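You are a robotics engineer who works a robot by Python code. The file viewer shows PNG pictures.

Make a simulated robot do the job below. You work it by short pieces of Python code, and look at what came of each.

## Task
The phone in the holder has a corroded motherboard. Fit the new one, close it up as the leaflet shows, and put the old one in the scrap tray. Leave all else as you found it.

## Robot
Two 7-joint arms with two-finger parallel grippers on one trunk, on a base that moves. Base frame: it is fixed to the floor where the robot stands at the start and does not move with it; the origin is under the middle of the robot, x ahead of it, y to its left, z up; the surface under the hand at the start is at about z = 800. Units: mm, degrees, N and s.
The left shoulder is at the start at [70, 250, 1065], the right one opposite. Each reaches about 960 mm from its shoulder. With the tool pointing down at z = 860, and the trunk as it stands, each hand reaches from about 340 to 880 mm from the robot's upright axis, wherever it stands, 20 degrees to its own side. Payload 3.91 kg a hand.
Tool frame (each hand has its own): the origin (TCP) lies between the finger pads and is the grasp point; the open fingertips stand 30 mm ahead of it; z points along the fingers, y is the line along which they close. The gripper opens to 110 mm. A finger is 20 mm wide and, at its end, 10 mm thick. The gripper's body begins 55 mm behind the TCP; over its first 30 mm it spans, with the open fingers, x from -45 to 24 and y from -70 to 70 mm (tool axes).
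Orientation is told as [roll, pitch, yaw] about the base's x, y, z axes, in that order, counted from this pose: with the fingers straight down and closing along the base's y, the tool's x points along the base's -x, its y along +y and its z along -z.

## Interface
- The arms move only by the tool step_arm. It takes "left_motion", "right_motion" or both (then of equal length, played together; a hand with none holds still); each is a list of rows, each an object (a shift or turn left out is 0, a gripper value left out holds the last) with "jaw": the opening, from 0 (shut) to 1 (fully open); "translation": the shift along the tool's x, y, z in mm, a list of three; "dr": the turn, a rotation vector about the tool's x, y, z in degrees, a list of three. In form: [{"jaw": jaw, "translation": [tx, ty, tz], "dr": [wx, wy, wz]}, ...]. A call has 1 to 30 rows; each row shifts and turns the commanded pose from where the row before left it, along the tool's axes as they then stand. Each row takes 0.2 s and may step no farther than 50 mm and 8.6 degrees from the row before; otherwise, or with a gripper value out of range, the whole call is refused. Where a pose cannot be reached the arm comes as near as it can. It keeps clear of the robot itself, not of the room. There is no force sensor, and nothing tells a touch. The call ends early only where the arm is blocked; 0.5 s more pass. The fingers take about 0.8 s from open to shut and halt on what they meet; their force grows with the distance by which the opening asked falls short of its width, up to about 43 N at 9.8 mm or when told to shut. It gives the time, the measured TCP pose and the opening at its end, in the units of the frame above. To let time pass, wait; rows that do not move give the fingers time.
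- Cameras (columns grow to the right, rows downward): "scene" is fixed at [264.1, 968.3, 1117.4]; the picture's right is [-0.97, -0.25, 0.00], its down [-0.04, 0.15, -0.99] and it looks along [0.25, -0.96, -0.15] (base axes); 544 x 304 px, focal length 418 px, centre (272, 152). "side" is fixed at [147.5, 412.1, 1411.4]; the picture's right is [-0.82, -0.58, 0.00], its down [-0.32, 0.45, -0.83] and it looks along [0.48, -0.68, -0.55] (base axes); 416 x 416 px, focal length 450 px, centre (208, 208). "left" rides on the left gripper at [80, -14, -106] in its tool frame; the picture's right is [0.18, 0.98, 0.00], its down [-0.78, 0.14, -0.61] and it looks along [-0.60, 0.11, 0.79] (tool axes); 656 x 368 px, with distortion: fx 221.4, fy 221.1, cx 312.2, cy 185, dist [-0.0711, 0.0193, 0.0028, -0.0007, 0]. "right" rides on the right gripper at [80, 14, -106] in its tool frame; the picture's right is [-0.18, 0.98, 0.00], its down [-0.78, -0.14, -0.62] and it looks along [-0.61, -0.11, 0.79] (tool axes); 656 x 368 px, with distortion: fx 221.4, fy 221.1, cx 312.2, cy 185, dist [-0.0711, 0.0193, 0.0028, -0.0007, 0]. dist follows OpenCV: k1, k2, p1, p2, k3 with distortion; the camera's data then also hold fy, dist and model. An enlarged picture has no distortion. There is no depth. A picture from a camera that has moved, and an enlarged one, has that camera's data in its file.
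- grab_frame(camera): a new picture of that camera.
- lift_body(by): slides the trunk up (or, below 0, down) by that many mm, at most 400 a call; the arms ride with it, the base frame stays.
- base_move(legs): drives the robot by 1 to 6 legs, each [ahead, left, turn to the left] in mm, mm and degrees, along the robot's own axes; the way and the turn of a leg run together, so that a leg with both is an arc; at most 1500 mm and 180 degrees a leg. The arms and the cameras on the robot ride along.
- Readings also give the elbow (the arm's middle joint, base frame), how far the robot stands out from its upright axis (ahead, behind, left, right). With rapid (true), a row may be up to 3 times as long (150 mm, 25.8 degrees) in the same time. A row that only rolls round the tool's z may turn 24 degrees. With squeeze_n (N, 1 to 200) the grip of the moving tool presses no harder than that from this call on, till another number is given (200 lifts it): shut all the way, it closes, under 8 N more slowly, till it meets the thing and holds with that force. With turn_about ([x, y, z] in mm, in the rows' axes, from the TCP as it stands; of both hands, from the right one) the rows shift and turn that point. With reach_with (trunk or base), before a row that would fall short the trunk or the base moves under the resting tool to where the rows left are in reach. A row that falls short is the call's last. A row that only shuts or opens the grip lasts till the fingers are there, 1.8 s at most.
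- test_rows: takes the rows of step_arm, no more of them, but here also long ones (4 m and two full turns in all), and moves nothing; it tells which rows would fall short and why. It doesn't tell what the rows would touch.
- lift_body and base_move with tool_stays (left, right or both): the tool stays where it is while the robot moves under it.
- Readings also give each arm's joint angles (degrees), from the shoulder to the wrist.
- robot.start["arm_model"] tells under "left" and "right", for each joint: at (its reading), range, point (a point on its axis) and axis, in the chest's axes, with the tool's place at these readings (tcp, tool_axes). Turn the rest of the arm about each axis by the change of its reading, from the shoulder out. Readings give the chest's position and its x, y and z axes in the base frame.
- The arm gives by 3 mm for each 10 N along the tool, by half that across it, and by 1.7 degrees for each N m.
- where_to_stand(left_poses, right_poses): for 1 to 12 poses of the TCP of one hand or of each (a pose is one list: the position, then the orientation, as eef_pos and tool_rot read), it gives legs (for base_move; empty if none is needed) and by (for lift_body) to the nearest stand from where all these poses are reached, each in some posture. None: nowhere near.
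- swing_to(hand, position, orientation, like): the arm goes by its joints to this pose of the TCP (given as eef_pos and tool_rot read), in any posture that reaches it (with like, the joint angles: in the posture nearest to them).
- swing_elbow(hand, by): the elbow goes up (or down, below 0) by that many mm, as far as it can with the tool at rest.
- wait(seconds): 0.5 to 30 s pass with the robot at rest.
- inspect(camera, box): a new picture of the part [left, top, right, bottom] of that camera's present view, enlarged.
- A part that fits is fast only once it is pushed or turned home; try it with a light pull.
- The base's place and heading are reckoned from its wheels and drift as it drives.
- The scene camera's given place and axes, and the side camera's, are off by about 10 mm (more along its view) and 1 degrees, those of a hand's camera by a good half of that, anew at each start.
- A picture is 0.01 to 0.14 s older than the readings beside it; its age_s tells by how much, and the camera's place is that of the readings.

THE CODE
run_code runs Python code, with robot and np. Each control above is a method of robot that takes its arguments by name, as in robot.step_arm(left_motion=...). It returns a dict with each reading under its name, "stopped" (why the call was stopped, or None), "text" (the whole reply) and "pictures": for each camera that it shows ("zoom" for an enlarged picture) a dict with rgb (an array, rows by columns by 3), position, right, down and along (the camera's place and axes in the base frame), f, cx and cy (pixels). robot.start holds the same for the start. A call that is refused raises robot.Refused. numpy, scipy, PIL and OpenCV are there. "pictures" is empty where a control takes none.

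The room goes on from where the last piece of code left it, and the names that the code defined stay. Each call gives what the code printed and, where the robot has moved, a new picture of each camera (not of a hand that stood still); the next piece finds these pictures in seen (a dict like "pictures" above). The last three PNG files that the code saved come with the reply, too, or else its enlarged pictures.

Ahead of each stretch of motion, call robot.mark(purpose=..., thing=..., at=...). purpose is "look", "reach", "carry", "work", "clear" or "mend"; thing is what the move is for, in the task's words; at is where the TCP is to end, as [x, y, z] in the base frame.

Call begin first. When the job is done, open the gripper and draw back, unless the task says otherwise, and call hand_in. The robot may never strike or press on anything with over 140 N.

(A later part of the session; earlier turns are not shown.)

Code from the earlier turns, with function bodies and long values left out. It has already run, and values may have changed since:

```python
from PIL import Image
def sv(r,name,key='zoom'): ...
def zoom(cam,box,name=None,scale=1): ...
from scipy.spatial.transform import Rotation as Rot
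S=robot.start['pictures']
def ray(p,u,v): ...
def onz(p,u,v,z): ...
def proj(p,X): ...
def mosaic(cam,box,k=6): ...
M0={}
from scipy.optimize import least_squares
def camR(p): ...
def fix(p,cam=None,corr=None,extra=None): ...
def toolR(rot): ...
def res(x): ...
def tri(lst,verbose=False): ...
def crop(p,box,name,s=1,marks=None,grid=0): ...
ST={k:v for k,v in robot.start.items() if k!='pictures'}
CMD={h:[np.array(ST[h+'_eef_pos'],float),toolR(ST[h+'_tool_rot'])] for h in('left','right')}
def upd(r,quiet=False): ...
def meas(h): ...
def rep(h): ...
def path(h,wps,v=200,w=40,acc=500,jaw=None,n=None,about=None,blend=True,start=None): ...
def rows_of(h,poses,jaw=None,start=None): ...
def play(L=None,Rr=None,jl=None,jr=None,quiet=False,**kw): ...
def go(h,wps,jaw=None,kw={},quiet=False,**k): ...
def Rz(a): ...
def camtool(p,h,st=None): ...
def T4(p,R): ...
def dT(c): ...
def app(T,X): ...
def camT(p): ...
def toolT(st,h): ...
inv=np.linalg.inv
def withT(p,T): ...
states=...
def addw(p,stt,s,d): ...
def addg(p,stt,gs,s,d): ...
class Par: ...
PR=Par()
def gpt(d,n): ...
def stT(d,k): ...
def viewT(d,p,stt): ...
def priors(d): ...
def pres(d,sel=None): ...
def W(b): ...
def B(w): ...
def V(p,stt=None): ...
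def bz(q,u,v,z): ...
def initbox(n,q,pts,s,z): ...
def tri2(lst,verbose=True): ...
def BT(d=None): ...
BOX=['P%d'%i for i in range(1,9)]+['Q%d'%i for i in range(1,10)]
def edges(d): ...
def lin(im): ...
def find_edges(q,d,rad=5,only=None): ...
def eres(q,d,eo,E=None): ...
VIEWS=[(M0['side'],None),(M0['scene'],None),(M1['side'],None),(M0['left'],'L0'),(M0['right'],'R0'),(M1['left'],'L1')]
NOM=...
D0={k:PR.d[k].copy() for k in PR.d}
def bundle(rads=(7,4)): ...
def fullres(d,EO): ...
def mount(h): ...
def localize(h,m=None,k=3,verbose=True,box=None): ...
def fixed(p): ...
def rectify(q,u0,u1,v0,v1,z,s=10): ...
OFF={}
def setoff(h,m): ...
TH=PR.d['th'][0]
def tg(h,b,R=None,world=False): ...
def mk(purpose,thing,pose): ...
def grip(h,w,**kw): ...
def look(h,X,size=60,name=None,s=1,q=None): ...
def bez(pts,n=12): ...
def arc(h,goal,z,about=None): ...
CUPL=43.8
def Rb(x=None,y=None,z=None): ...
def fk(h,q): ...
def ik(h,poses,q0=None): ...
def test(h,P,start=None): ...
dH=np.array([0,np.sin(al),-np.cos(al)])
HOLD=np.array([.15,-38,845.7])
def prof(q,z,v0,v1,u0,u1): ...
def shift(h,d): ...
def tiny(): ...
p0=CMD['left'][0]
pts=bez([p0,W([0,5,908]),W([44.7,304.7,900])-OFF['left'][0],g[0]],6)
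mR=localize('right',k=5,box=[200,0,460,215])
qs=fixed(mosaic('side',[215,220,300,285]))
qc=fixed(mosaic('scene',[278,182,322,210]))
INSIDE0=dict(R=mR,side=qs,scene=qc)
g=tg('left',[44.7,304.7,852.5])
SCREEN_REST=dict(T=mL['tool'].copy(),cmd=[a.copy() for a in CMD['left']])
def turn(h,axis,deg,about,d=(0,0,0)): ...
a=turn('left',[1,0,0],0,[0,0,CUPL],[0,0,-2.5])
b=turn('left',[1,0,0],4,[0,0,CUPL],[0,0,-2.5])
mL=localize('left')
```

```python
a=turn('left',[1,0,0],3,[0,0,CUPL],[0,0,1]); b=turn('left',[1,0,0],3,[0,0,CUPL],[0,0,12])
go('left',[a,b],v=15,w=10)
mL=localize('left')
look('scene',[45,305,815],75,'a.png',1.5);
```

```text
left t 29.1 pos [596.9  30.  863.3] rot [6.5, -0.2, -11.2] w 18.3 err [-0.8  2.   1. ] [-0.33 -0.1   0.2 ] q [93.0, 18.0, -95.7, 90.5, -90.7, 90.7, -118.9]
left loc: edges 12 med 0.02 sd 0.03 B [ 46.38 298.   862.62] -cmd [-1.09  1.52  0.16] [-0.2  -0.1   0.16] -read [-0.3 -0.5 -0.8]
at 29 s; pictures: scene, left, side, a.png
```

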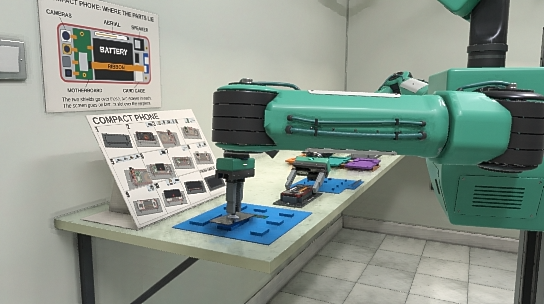

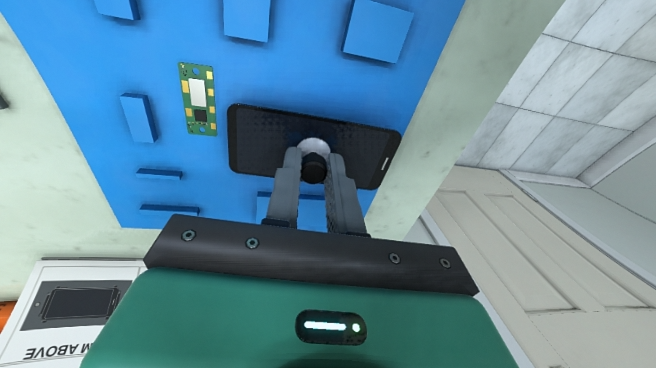

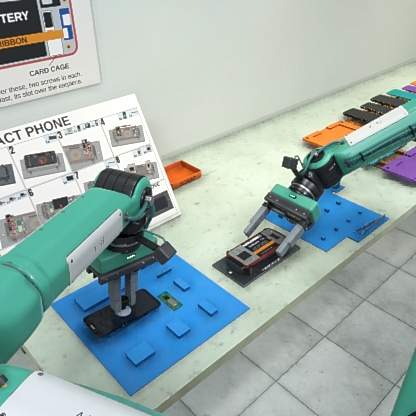

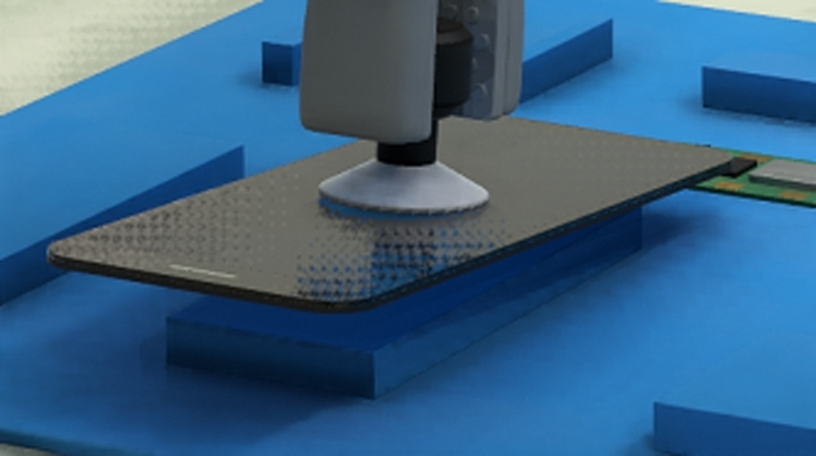

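```python
def pturn(pose,axis,deg,about,d=(0,0,0)):
    p,R=pose; ab=np.array(about,float); R2=Rot.from_rotvec(Rz(TH)@np.array(axis,float)*np.radians(deg)).as_matrix()@R
    return (p+R@ab-R2@ab+Rz(TH)@np.array(d,float),R2)
base=SCREEN_REST['cmd']; ab=[0,-14,43.6]
mk('mend','suction cup, peel off',base)
w=[pturn(base,[1,0,0],3,ab,[-.7,.5,3]),pturn(base,[1,0,0],3,ab,[-.5,.3,-2.5]),pturn(base,[1,0,0],15,ab,[-.5,.3,-2.5])]
go('left',w,v=15,w=12,about=ab)
mL=localize('left')
look('scene',[45,305,815],75,'a.png',1.5); look('side',[45,305,815],140,'b.png',1.2);
```

```text
left t 31.2 pos [594.4  23.9 856.7] rot [14.8, -0.1, -11.3] w 18.3 err [-1.6  1.8  3.9] [-0.02 -0.06  0.1 ] q [94.1, 13.6, -98.9, 88.4, -92.6, 95.2, -117.0]
left loc: edges 11 med 0.03 sd 0.03 B [ 45.65 291.77 856.37] -cmd [-1.33  1.45  3.43] [0.02 0.05 0.18] -read [ 0.3 -0.4 -0.4]
at 31 s; pictures: scene, left, side, a.png, b.png
```

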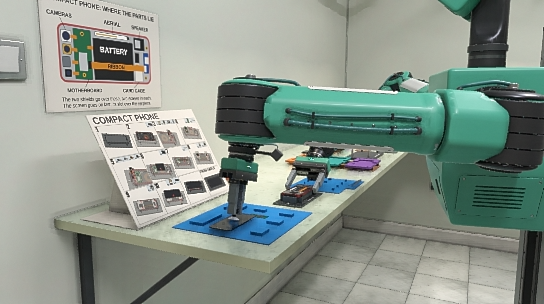

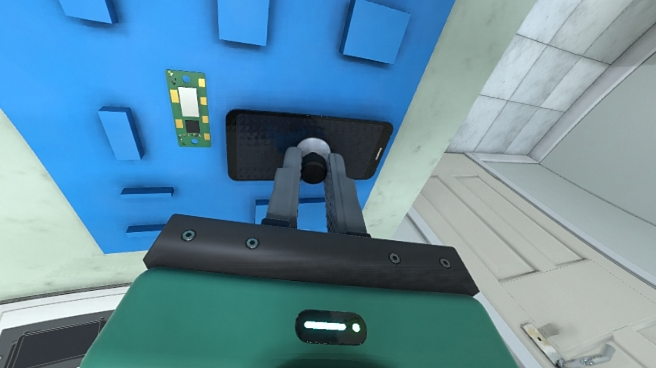

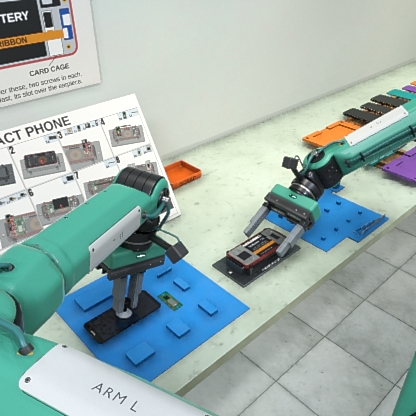

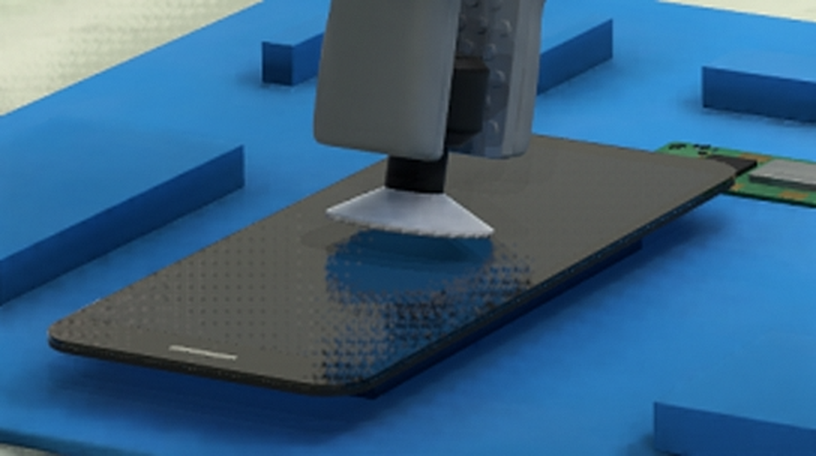

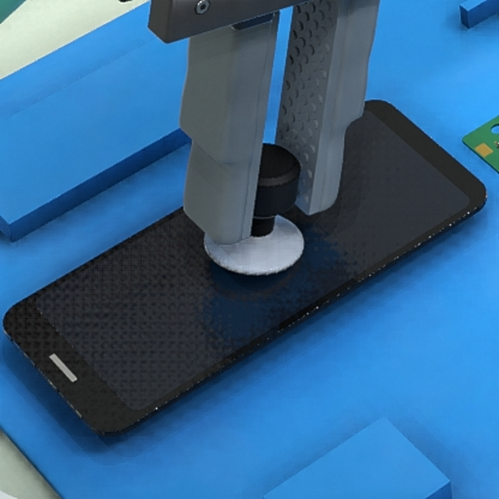

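```python
mk('clear','screen',shift('left',[0,0,18]))
go('left',[shift('left',[0,0,18])],v=40)
look('scene',[45,305,815],75,'a.png',1)
dc=look('scene',[60,-360,860],125,None); ds=look('side',[60,-360,860],125,None)
dc=fixed(mosaic('scene',[310,150,335,185])); ds=fixed(mosaic('side',[320,135,355,200]))
qR=V(M0['right'],'R0')
crop(dc,[150,0,400,306],'b.png',3); crop(qR,[100,780,450,1170],'c.png',2.5); print(dc['rgb'].shape)
```

```text
left t 32.3 pos [593.8  24.  870.7] rot [14.6, -0.1, -11.3] w 18.3 err [-2.2  1.9 -0.1] [-0.21 -0.02  0.1 ] q [96.4, 13.8, -99.5, 88.8, -90.4, 95.0, -117.0]
(305, 547, 3)
at 32 s; pictures: scene, left, side, a.png, b.png, c.png
```

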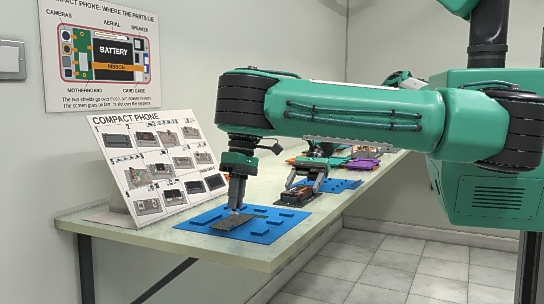

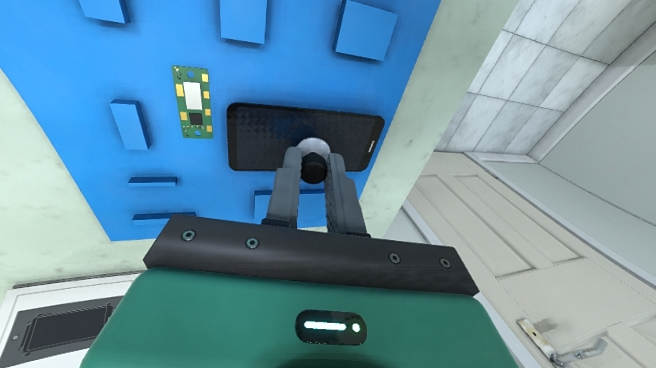

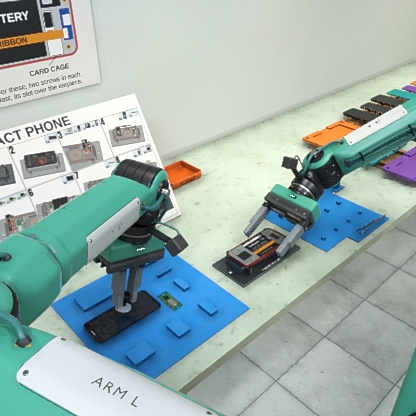

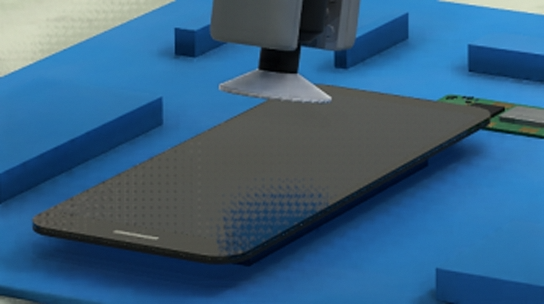

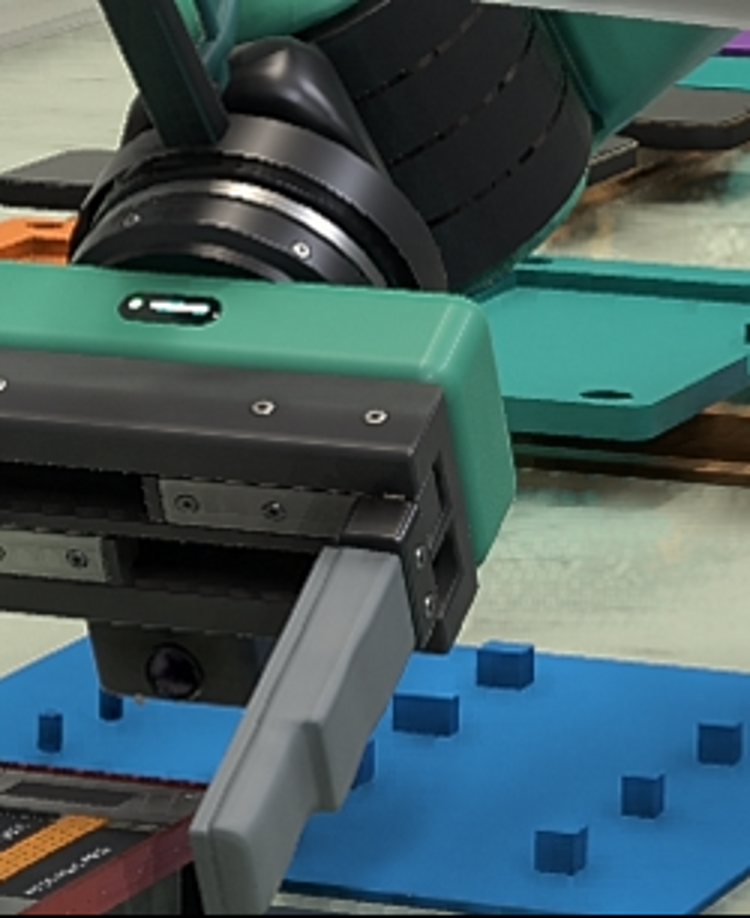

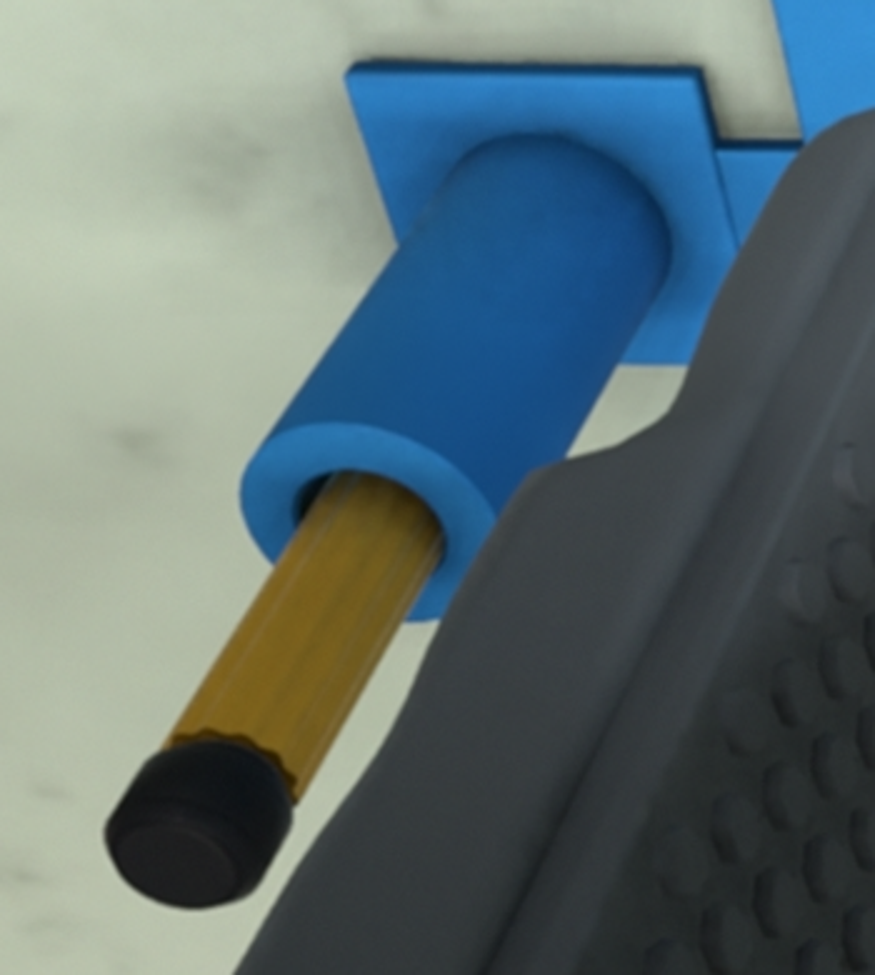

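```python
qc=V(M0['scene']); qs0=V(M0['side'])
crop(M0['scene'],[970,30,1055,225],'a.png',5)
tri2([(qc,1011,42),(qR,170,1124.8)]); tri2([(qc,1010,118),(qR,248.8,988.8)]); 
print(bz(qR,248.8,988.8,864),bz(qs0,1767,275,803),bz(qR,100+535/2.5,780+225/2.5,803))
def unrect(px,py,u1,v1,s,z): return W([u1-py/s,v1-px/s,z])
def tri_rect(qa,a,qb,b,u1,v1,s,z):
    return tri2([(qa,*proj(qa,unrect(*a,u1,v1,s,z))),(qb,*proj(qb,unrect(*b,u1,v1,s,z)))])
A,Bq=INSIDE0['side'],INSIDE0['R']
for a,b in [((230,85),(235,544-462)),((230,384),(235,845-462)),((90,174),(98,632-462)),((264,326),(272,785-462)),((796,174),(804,632-462)),((530,288),(554,742-462)),((367,147),(390,598-462))]: tri_rect(A,a,Bq,b,33,70,7,830.5)
Image.fromarray(rectify(Bq,14,28,29,43,830,50)).save('b.png')
```

```text
B [  56.04 -364.2   909.  ] miss [0.13, 0.13]
B [  55.36 -364.73  859.51] miss [0.42, 0.42]
[  51.47343805 -362.09624924  863.88928996] [  58.16527339 -369.33025538  802.88835668] [  54.52431111 -367.16213382  802.88826423]
B [ 21.27  36.76 830.1 ] miss [0.06, 0.06]
B [-21.7   36.81 830.17] miss [0.1, 0.1]
B [  8.68  56.6  829.9 ] miss [0.03, 0.03]
B [-13.18  31.71 829.91] miss [0.07, 0.07]
B [  8.74 -44.55 829.74] miss [0.04, 0.04]
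B [ -6.94  -7.76 828.58] miss [0.34, 0.34]
B [ 13.6   15.74 828.61] miss [0.02, 0.02]
at 32 s; pictures: a.png, b.png
```

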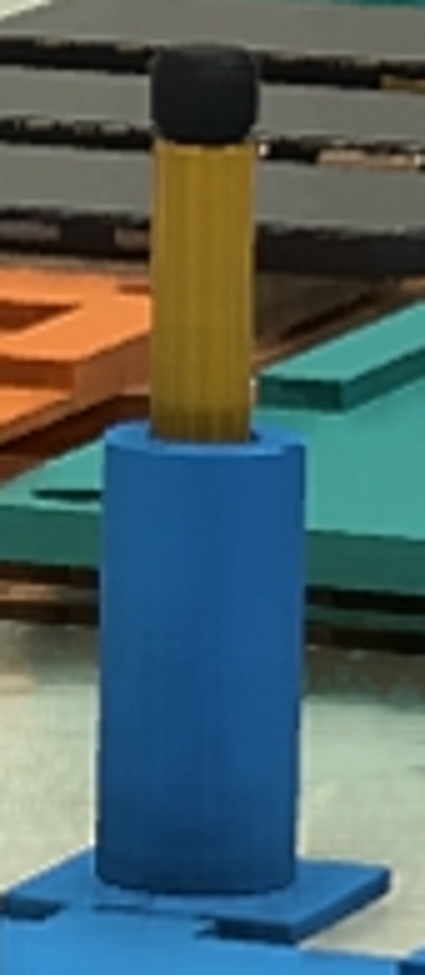

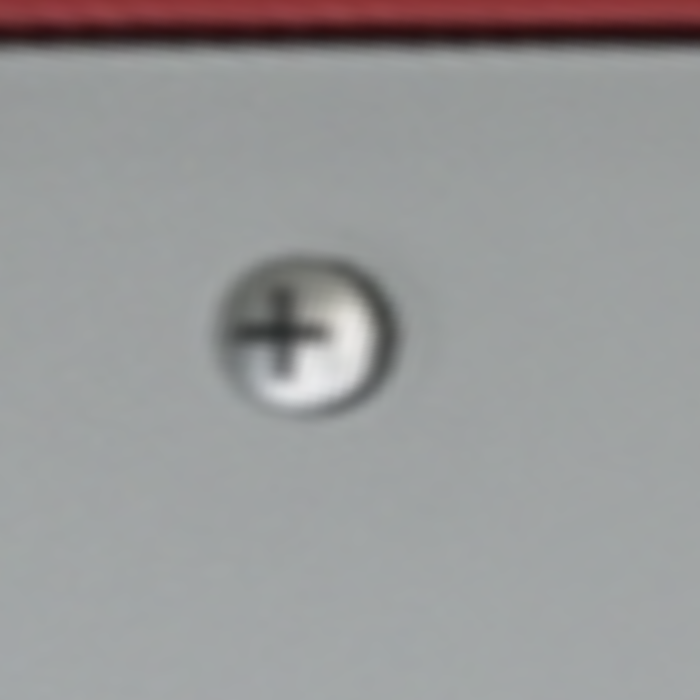

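```python
def slerp(R0,R1,a): return Rot.from_rotvec(Rot.from_matrix(R1@R0.T).as_rotvec()*a).as_matrix()@R0
OFF['right']=(np.array([0.,0.5,0.]),np.eye(3))
DRV=np.array([55.7,-364.4])
g=tg('right',[*DRV,955])
pts=bez([CMD['right'][0],W(HOLD-dH*70+[0,0,20]),W([40,-300,985]),g[0]],6)
cum=np.r_[0,np.cumsum(np.linalg.norm(np.diff(np.array([CMD['right'][0]]+pts),axis=0),axis=1))][1:]
wp=[(p,slerp(CMD['right'][1],g[1],np.clip((c-45)/(cum[-1]-75),0,1))) for p,c in zip(pts,cum)]
P=path('right',wp,w=38,v=200); print(len(P)); test('right',P)
for (q,e),p in list(zip(ik('right',P),P))[::3]: print(q.round(0),round(e,1),B(p[0]).round(0),B(fk('right',q)[1][[3,5]]).round(0).tolist())
mk('reach','screwdriver',g)
play(Rr=P,jr=[80]*4+[40],squeeze_n=200)
mR=localize('right'); setoff('right',mR)
dr=look('right',[*DRV,885],70,'a.png',1.5,q=mR); dc=look('scene',[*DRV,885],80,'b.png',1.5); ds=look('side',[*DRV,885],100,'c.png',1.5)
```

```text
18
every row is in reach
[ -48.  109.   19.  115.   -8.   36. -105.] 0.0 [  0. -46. 850.] [[-227.0, -426.0, 1143.0], [-0.0, -210.0, 945.0]]
[ -28.  108.    8.  111.  -19.   52. -103.] 0.0 [   2. -103.  899.] [[-262.0, -436.0, 1168.0], [20.0, -254.0, 1012.0]]
[ -23.  112.    7.  105.  -29.   67. -113.] 0.0 [  12. -158.  926.] [[-265.0, -428.0, 1195.0], [49.0, -279.0, 1068.0]]
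[ -19.  114.    6.  100.  -39.   77. -128.] 0.0 [  23. -216.  950.] [[-270.0, -422.0, 1216.0], [64.0, -298.0, 1116.0]]
[ -13.  115.    4.   97.  -52.   82. -144.] 0.0 [  35. -273.  973.] [[-283.0, -422.0, 1228.0], [64.0, -314.0, 1156.0]]
[  -7.  113.   -1.   97.  -67.   80. -161.] 0.0 [  48. -333.  969.] [[-302.0, -432.0, 1220.0], [51.0, -336.0, 1159.0]]
right t 36.4 pos [ 474.  -620.5  957.9] rot [0.2, 0.0, -11.3] w 39.9 err [-0.7  1.6  2.8] [ 0.2  -0.04  0.12] q [-5.3, 109.4, -1.2, 94.8, -71.1, 81.8, -164.4]
right loc: edges 7 med 0.07 sd 0.87 B [  58.29 -364.12  952.81] -cmd [ 2.59  0.27 -2.19] [0.96 0.14 0.32] -read [ 3.3 -1.3 -5. ]
at 36 s; pictures: scene, right, side, a.png, b.png, c.png
```

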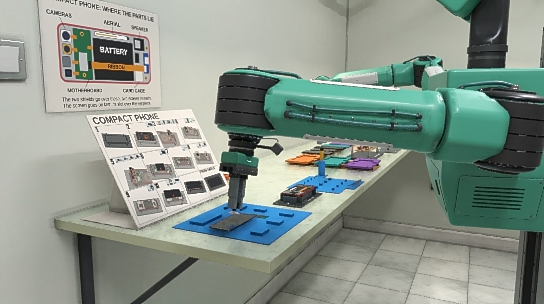

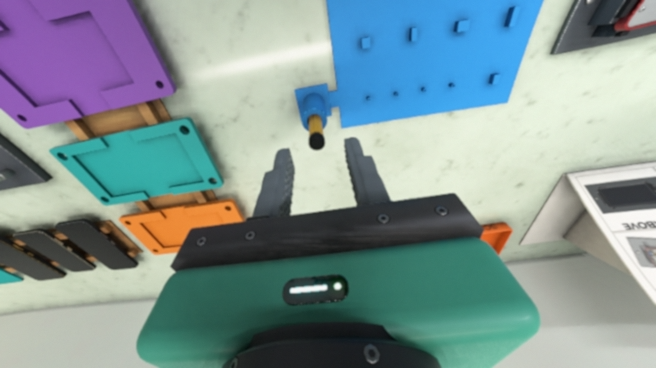

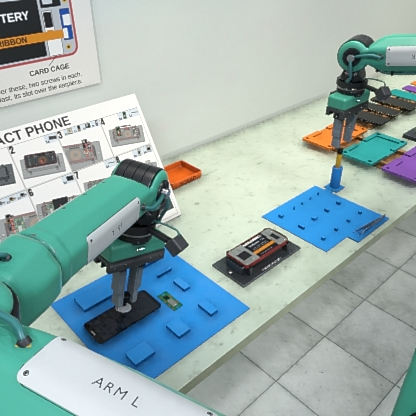

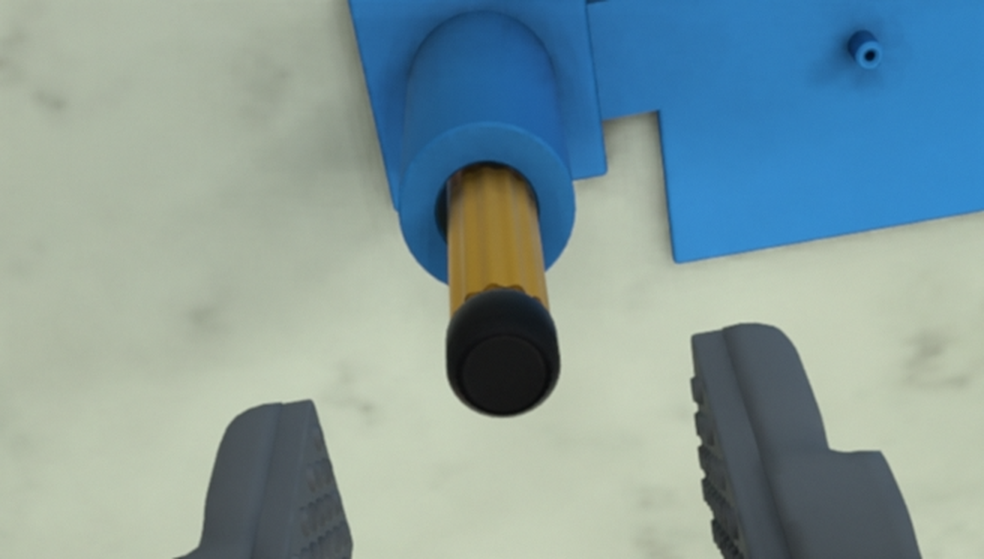

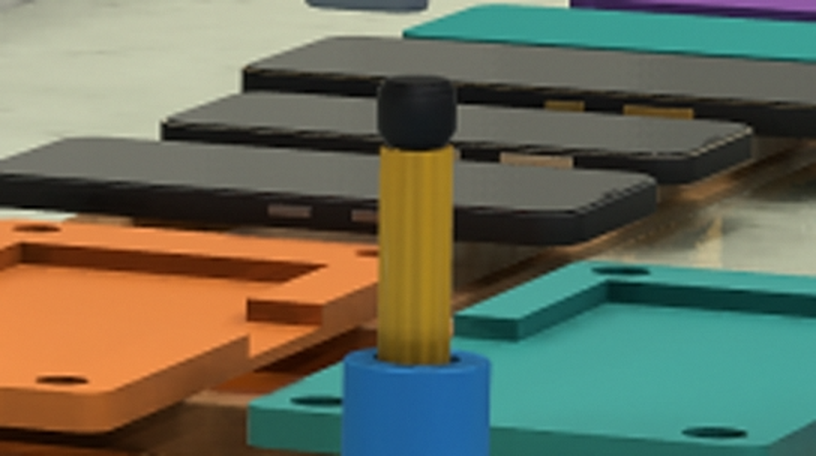

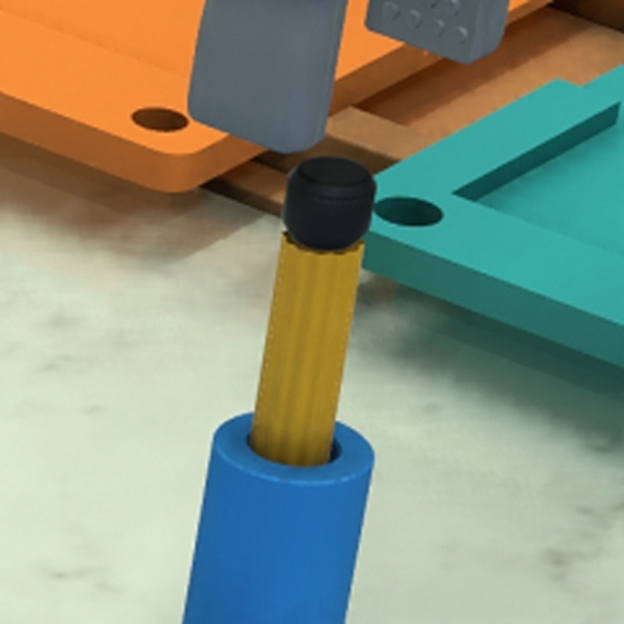

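```python
def addview(h,name,k=4):
    m=mosaic(h,[0,0,656,240],k); states[name]=(h,toolT(ST,h),camT(m)); PR.add(name,np.zeros(6)); VIEWS.append((m,name)); return m
mm=addview('right','R1'); ml=addview('left','L2')
for n in BOX:
    if n[0]=='Q': PR.d[n][2]=2*NOM[n][1]-PR.d[n][3]; D0[n]=PR.d[n].copy()
keys=bundle((12,4))
for k in ['scene','side','left','right','L0','R0','L1','R1','L2','gs','th','zz','org','MB','MS','HP']+BOX[8:]: print(k,PR.d[k].round(2))
def localize(h,m=None,k=3,verbose=True,box=None):
    m=m or mosaic(h,box or [0,0,656,240],k); nom=camT(m)
    T0=nom@dT(PR.d[h]); c=np.zeros(6); E=edges(PR.d)
    for rad in(11,4):
        eo=find_edges(withT(m,T0@dT(c)),PR.d,rad)
        sol=least_squares(lambda c:np.r_[eres(withT(m,T0@dT(c)),PR.d,eo,E)/.15,c[:3]/1.,c[3:]/.12],c,loss='soft_l1'); c=sol.x
    Tc=T0@dT(c); Tt=Tc@inv(mount(h)); m=withT(m,Tc); m['tool']=Tt; m['nom']=nom
    cov=np.linalg.inv(sol.jac.T@sol.jac)
    if verbose:
        print(h,'loc: n',len(eo),'med',np.median(np.abs(eres(m,PR.d,eo))).round(2),'sd',np.sqrt(np.diag(cov))[:3].max().round(2),'B',B(Tt[:3,3]).round(2),'-cmd',(Rz(-TH)@(Tt[:3,3]-CMD[h][0])).round(2),(Rz(-TH)@Rot.from_matrix(Tt[:3,:3]@CMD[h][1].T).as_rotvec(degrees=True)).round(2),'-read',(Tt[:3,3]-ST[h+'_eef_pos']).round(1))
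    return m
mR=localize('right'); setoff('right',mR); dr=withT(dr,camT(mR)); dc=withT(dc,camT(fixed(dict(S['scene'],cam='scene')))); ds=withT(ds,camT(fixed(dict(S['side'],cam='side'))))
k=1/1.5
tri2([(dr,504*k,374*k),(ds,333*k,170*k),(dc,417.5*k,80*k)])
def axis_from(lines):
    "lines: (picture,(u,v),(u,v)) along the axis; returns a point and a direction"
    N=[];c=[]
    for p,a,b in lines:
        o,d1=ray(p,*a); _,d2=ray(p,*b); n=np.cross(d1,d2); n/=np.linalg.norm(n); N.append(n); c.append(n@o)
    N=np.array(N); d=np.linalg.svd(N)[2][-1]; X=np.linalg.lstsq(np.r_[N,[d]],np.r_[c,0],rcond=None)[0]
    return X,d
X,d=axis_from([(dr,(492.5*k,200*k),(503*k,360*k)),(ds,(324*k,240*k),(292*k,445*k)),(dc,(417.5*k,150*k),(414*k,355*k))])
for z in(909,880,860): print(B(X+d*(z-X[2])/d[2]).round(2))
tiny()
```

```text
[(40, np.float64(0.03)), (28, np.float64(0.03)), (14, np.float64(0.03)), (15, np.float64(0.05)), (29, np.float64(0.05)), (17, np.float64(0.03)), (7, np.float64(0.03)), (11, np.float64(0.03))]
[(40, np.float64(0.03)), (27, np.float64(0.03)), (14, np.float64(0.03)), (15, np.float64(0.05)), (29, np.float64(0.04)), (17, np.float64(0.02)), (7, np.float64(0.02)), (11, np.float64(0.03))]
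scene [ 4.27 -5.12  4.97  0.49  0.11 -0.19]
side [ 5.89  3.45  4.74  0.4  -0.57 -0.17]
left [-1.47 -3.07 -5.89 -0.13  0.19 -0.16]
right [ -4.5    4.49 -12.02   0.22  -0.03   0.25]
L0 [0.03 0.8  0.64 0.04 0.03 0.01]
R0 [-0.61  0.22  0.86 -0.04 -0.05 -0.06]
L1 [-0.44 -0.03 -0.47 -0.03 -0.04  0.06]
R1 [-0.7   0.11  0.57  0.05 -0.01  0.11]
L2 [-0.38 -0.2   0.1  -0.01  0.1  -0.07]
gs [ 23.02  45.94  25.2  -63.24]
th [-11.43]
zz [801.15   8.14   2.     2.82]
org [ 492.22 -253.69   -0.03    0.  ]
MB [-90.   169.95 120.19 384.93]
MS [ -90.     94.85 -334.93 -120.24]
HP [-45.    44.73 -89.66  92.33]
Q1 [ -63.3   -56.7  -302.77 -297.23]
Q2 [ -63.62  -56.38 -252.49 -247.52]
Q3 [ -63.15  -56.85 -203.17 -196.83]
Q4 [ -63.66  -56.34 -153.77 -146.23]
Q5 [  -4.79    4.79 -304.15 -295.85]
Q6 [  -5.95    5.95 -252.62 -247.39]
Q7 [  -4.63    4.63 -205.55 -194.46]
Q8 [  -8.07    8.07 -152.65 -147.3 ]
Q9 [  54.8    65.2  -153.28 -146.67]
right loc: n 7 med 0.02 sd 0.37 B [  55.44 -363.1   957.3 ] -cmd [-0.37  1.57  2.38] [ 0.13 -0.03  0.01] -read [ 0.6  0.  -0.4]
B [  55.61 -363.74  910.5 ] miss [0.14, 0.27, 0.15]
[  55.36 -363.74  908.81]
[  55.19 -363.97  879.81]
[  55.07 -364.13  859.81]
at 36 s; pictures: t.png
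```

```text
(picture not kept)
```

```python
PR.d['HP']=np.array([-44.72,44.72,-89.66,89.66]); TH=PR.d['th'][0]; RB=toolR([0,0,TH])
RD=Rb(x=[-1,0,0],z=[-.0058,-.0078,-1])
g=tg('right',[55.28,-363.86,894],RD)
go('right',[tg('right',[55.4,-363.7,935],RD),g],jaw=26,v=90,acc=200)
mR=localize('right')
dr=look('right',[*DRV,885],50,'a.png',1.5,q=mR); dc=look('scene',[*DRV,885],80,'b.png',1.5); ds=look('side',[*DRV,885],100,'c.png',1.5)
```

```text
right t 37.9 pos [ 475.2 -621.6  891.2] rot [-0.7, 0.3, -11.5] w 25.9 err [ 0.8  1.2 -0.6] [-0.13 -0.03 -0.06] q [-11.6, 106.8, -1.4, 96.0, -75.3, 75.7, -162.9]
right loc: n 8 med 0.02 sd 0.19 B [  56.54 -364.07  892.1 ] -cmd [0.89 1.36 0.48] [-0.08 -0.04  0.09] -read [ 0.3 -0.1  1.1]
at 38 s; pictures: scene, right, side, a.png, b.png, c.png
```

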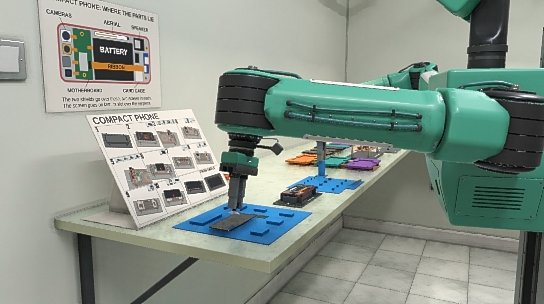

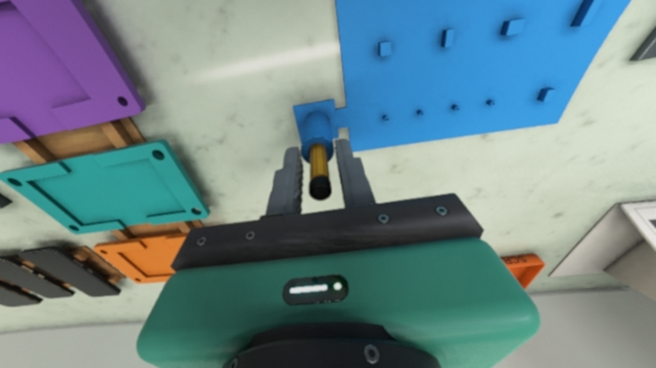

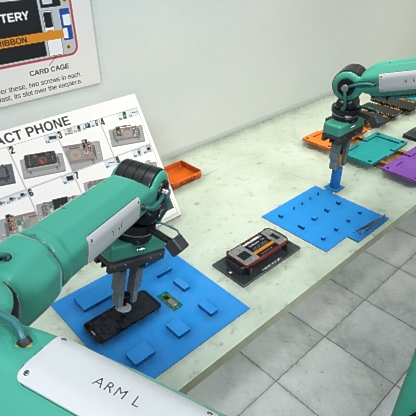

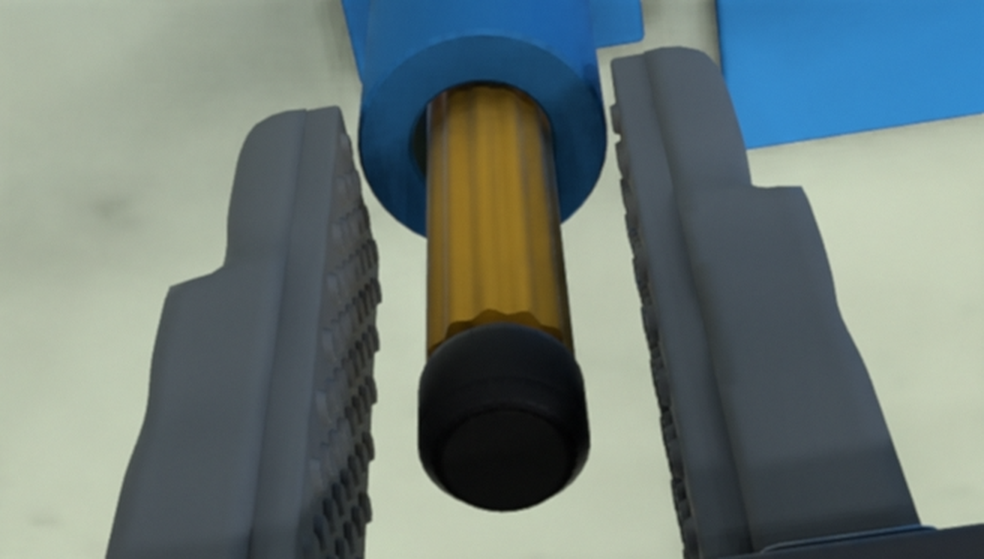

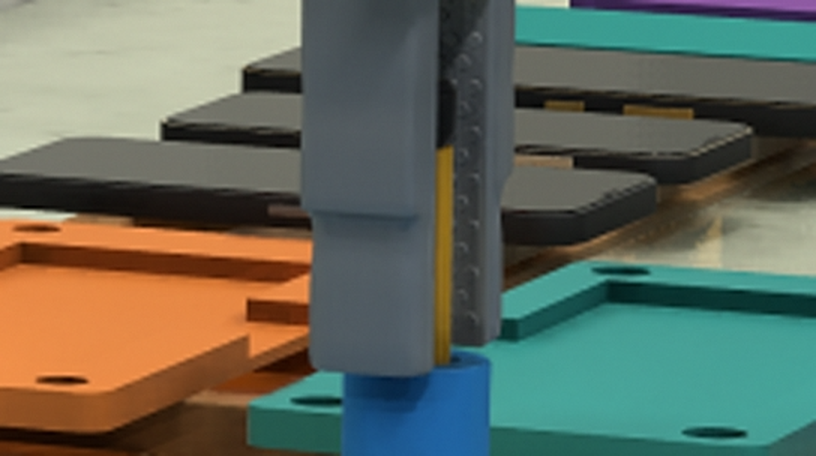

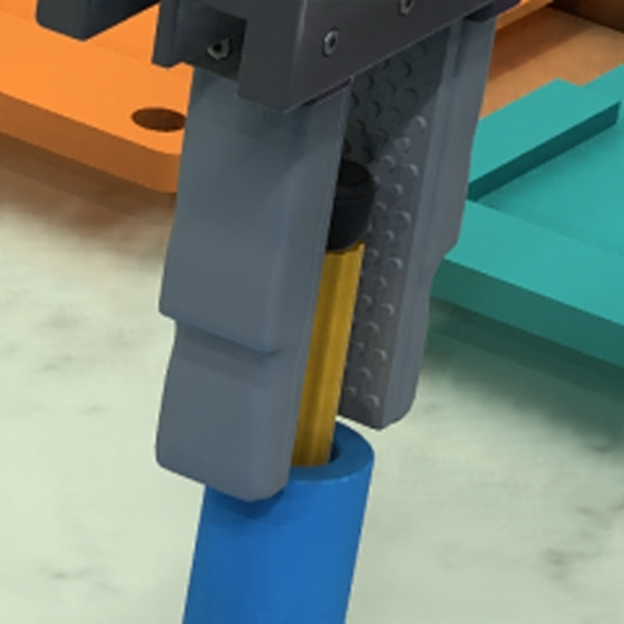

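```python
def nudge(h,d,n=1,**kw):
    P=[(CMD[h][0]+Rz(TH)@np.array(d,float)*(i+1)/n,CMD[h][1]) for i in range(n)]
    return play(P,quiet=True,**kw) if h=='left' else play(Rr=P,quiet=True,**kw)
nudge('right',[-1.26,.2,1.])
mR=localize('right'); e=np.array([55.28,-363.88,893])-B(mR['tool'][:3,3]); print(e.round(2))
if abs(e[0])<.35:
    grip('right',0); mR=localize('right')
tiny()
```

```text
right loc: n 9 med 0.02 sd 0.18 B [  55.28 -363.34  893.29] -cmd [0.89 1.88 0.67] [-0.07 -0.09  0.13] -read [ 0.9  0.1 -1.3]
[-0.   -0.54 -0.29]
right t 39.3 pos [ 473.  -621.2  895.2] rot [-0.6, 0.4, -11.3] w 12.8 err [-0.2  1.2  2.4] [-0.01  0.04  0.14] q [-10.9, 106.7, -1.8, 96.2, -75.2, 76.0, -162.9]
right loc: n 8 med 0.02 sd 0.21 B [  54.81 -363.84  893.76] -cmd [0.42 1.39 1.14] [-0.07  0.11  0.1 ] -read [ 0.8  0.1 -1.3]
at 39 s; pictures: scene, right, side, t.png
```

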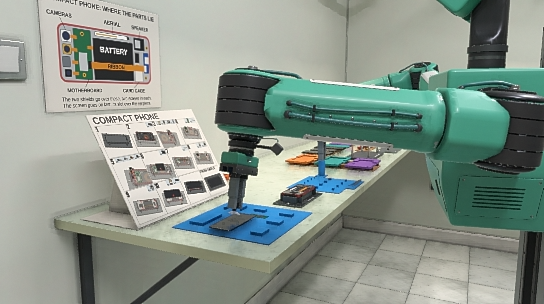

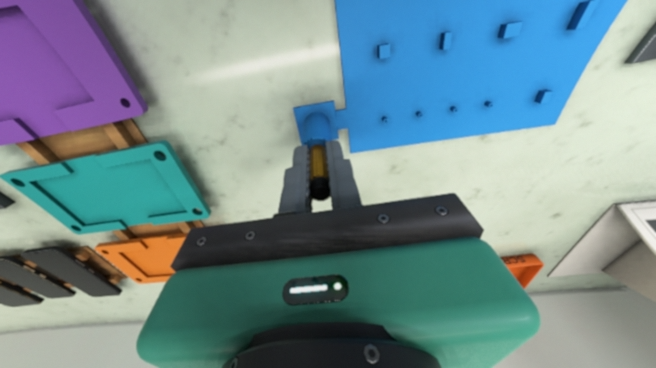

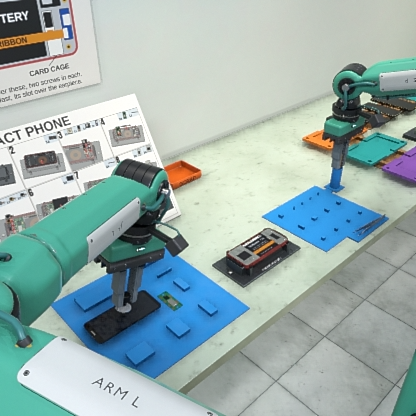

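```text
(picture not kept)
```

```python
setoff('right',mR); DRV_HOME=dict(T=mR['tool'].copy(),cmd=[a.copy() for a in CMD['right']])
qs=fixed(mosaic('side',[215,220,300,285])); INSIDE0['side2']=qs
im=rectify(qs,-33,33,-70,70,830.2,7); Image.fromarray(im).save('a.png')
def RY(a): return Rz(a)@RB
def yawpath(h,pts,R0,total,a0=0.,a1=1.):
    P=np.array([CMD[h][0]]+list(pts)); 
    # densify
    Q=[]
    for i in range(len(P)-1):
        n=max(1,int(np.linalg.norm(P[i+1]-P[i])/10)); Q+=[P[i]+(P[i+1]-P[i])*(k+1)/n for k in range(n)]
    cum=np.cumsum(np.linalg.norm(np.diff(np.array([P[0]]+Q),axis=0),axis=1)); f=np.clip((cum/cum[-1]-a0)/(a1-a0),0,1)
    return [(p,Rz(total*a)@R0) for p,a in zip(Q,f)]
for yw in(0,-90,-180,-270): 
    o=ik('right',[(W([17,-59,933]),RY(y)) for y in np.linspace(0,yw,8)]); print(yw,o[-1][0].round(0))
```

```text
0 [ -32.  138.   23.  117.  -59.   58. -127.]
-90 [-29. 147.  14. 117. -49.  50. -44.]
-180 [-29. 147.  14. 117. -49.  50.  46.]
-270 [-29. 147.  14. 117. -49.  50. 136.]
at 39 s; pictures: a.png
```

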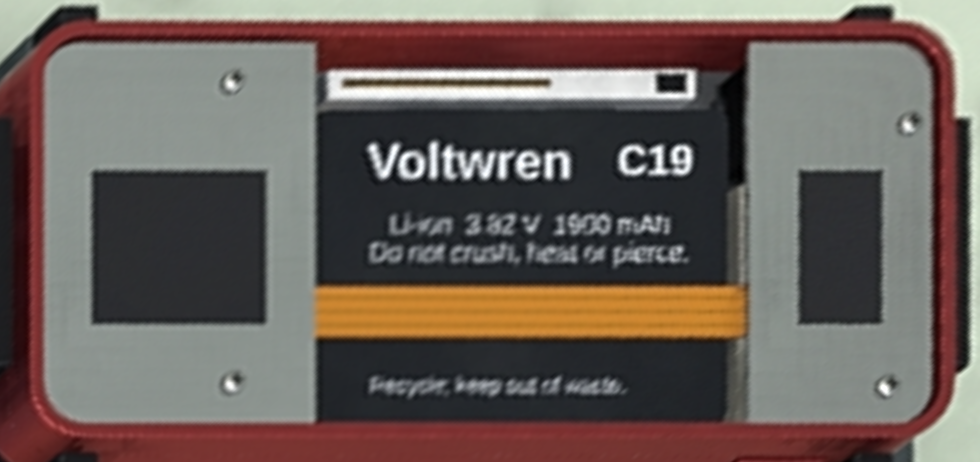

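```python
SC={1:np.array([15.3,-59.9]),2:np.array([-22.0,-56.6]),3:np.array([21.3,36.9]),4:np.array([-21.7,36.9])}
OFF['right']=(OFF['right'][0],np.eye(3))
p0,R0=CMD['right']
g=tg('right',[*SC[1],940],RY(-290))
up=p0+R0@np.array([0,0,-68.])
pts=bez([up,up+[0,0,14],np.r_[g[0][:2],up[2]+8],g[0]],5)
P1=path('right',[(up,R0)],v=110,acc=400)
sv0=CMD['right']; CMD['right']=[up,R0]; wp=yawpath('right',pts,RB,-290,0,.97); P2=path('right',wp,w=41,v=200,acc=900); CMD['right']=sv0
print(len(P1),len(P2))
mk('carry','screwdriver to the first screw',g)
play(Rr=P1+P2)
mR=localize('right'); setoff('right',mR)
dr=look('right',[*SC[1],845],45,'a.png',1.5,q=mR); dc=look('scene',[*SC[1],855],60,'b.png',2); ds=look('side',[*SC[1],855],70,'c.png',2)
```

```text
5 37
right t 48.9 pos [ 495.6 -313.8  938.7] rot [0.0, -0.3, 58.7] w 12.8 err [ 0.9  2.8 -0.2] [ 0.26 -0.16  0.13] q [-30.0, 138.3, 21.4, 118.3, -58.2, 57.5, 162.5]
right loc: n 7 med 0.09 sd 0.36 B [ 16.25 -59.66 938.25] -cmd [ 1.37  1.63 -0.61] [0.03 0.36 0.08] -read [ 0.8 -1.5 -0.4]
at 49 s; pictures: scene, right, side, a.png, b.png, c.png
```

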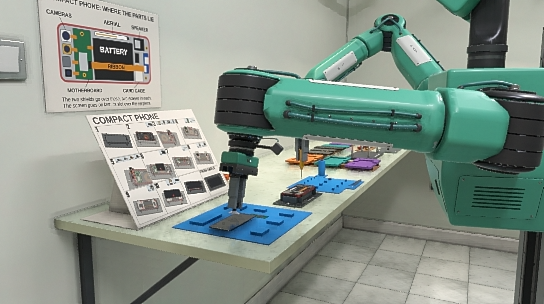

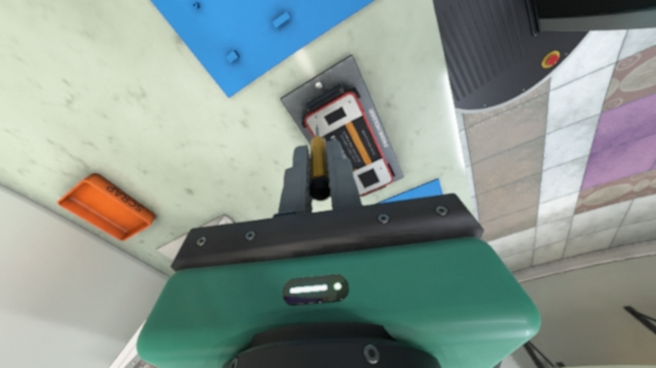

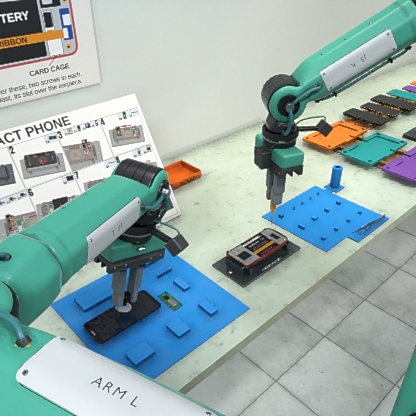

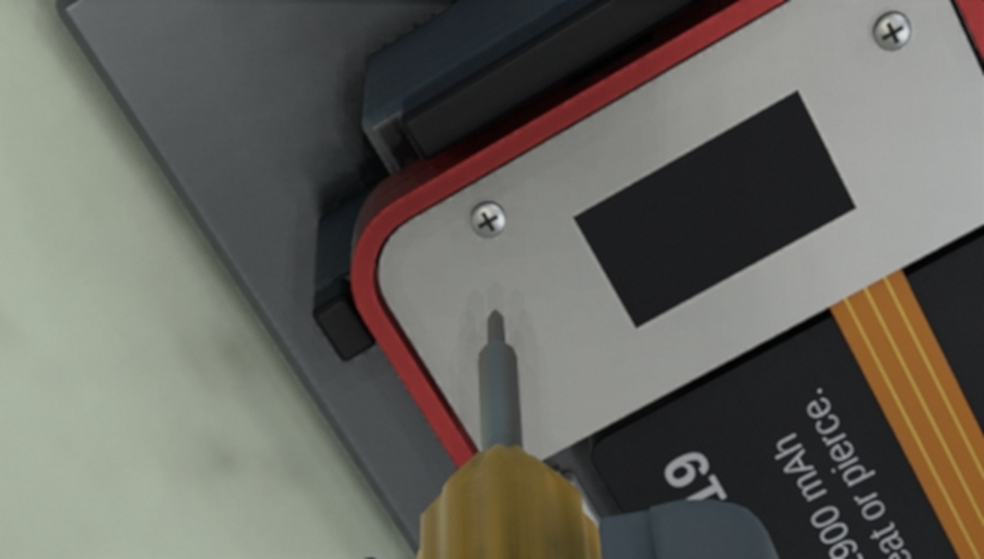

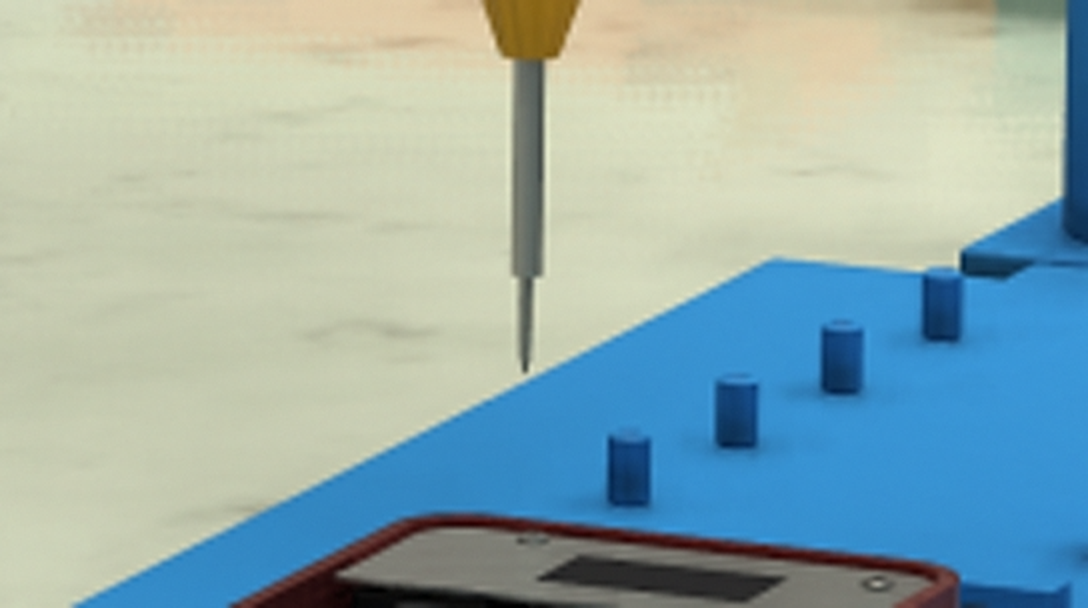

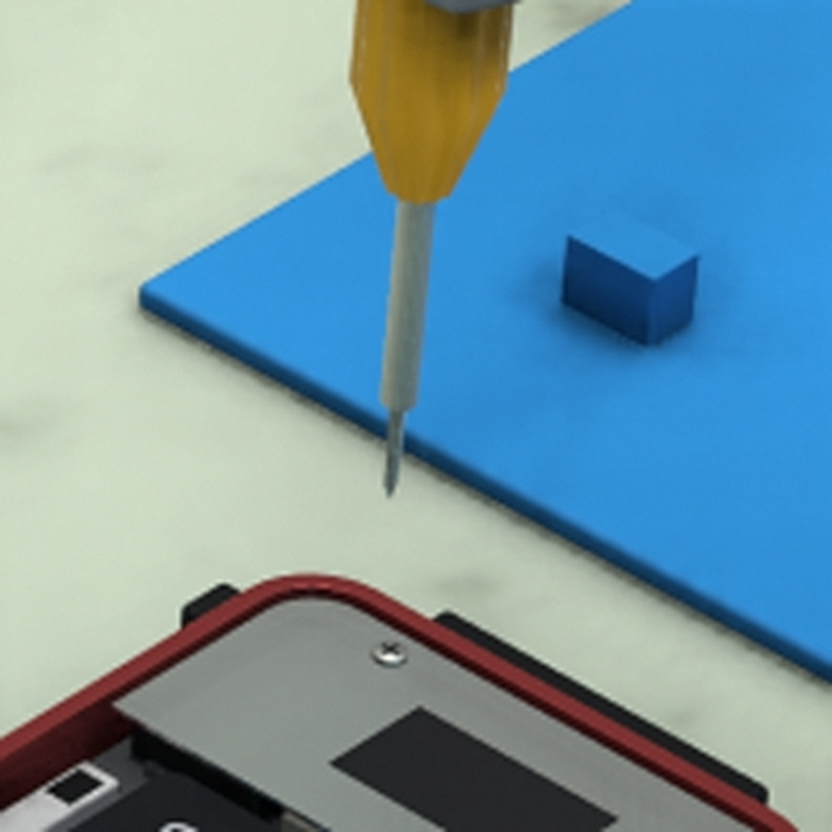

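```python
tip=tri2([(dr,495.5/1.5,310/1.5),(dc,525.5/2,374/2),(ds,389/2,498/2)])
s1=tri2([(dr,487.5/1.5,220.5/1.5),(ds,390/2,650/2),(dc,533/2,539/2)])
top=tri2([(dc,529.5/2,59/2),(ds,416/2,198/2)])
print(app(inv(mR['tool']),tip).round(2),app(inv(mR['tool']),top).round(2))
print(bz(dr,893/1.5,32.5/1.5,830.7))
for u,v in [(629,435),(737,380),(842,326),(942,272)]: print(bz(dc,u/2,v/2,809.3).round(1))
qs0=V(M0['side']); qR=V(M0['right'],'R0')
Image.fromarray(np.concatenate([rectify(q,52,68,-320,-180,809.3,7) for q in (qs0,qR,V(mm,'R1'))])).save('a.png')
z=zoom('right',[305,115,329,135],'b.png',1.5)
```

```text
B [ 15.94 -58.77 847.02] miss [0.09, 0.09, 0.07]
B [ 15.5  -60.21 830.3 ] miss [0.1, 0.13, 0.17]
B [ 15.13 -57.41 878.88] miss [0.22, 0.22]
[-0.83  0.02 91.24] [-1.79  1.44 59.38]
[-22.01575966 -56.88758079 830.66840347]
[  60.1 -199.7  809.2]
[  59.9 -232.3  809.2]
[  59.9 -265.5  809.2]
[  60.5 -299.7  809.1]
at 49 s; pictures: a.png, b.png
```

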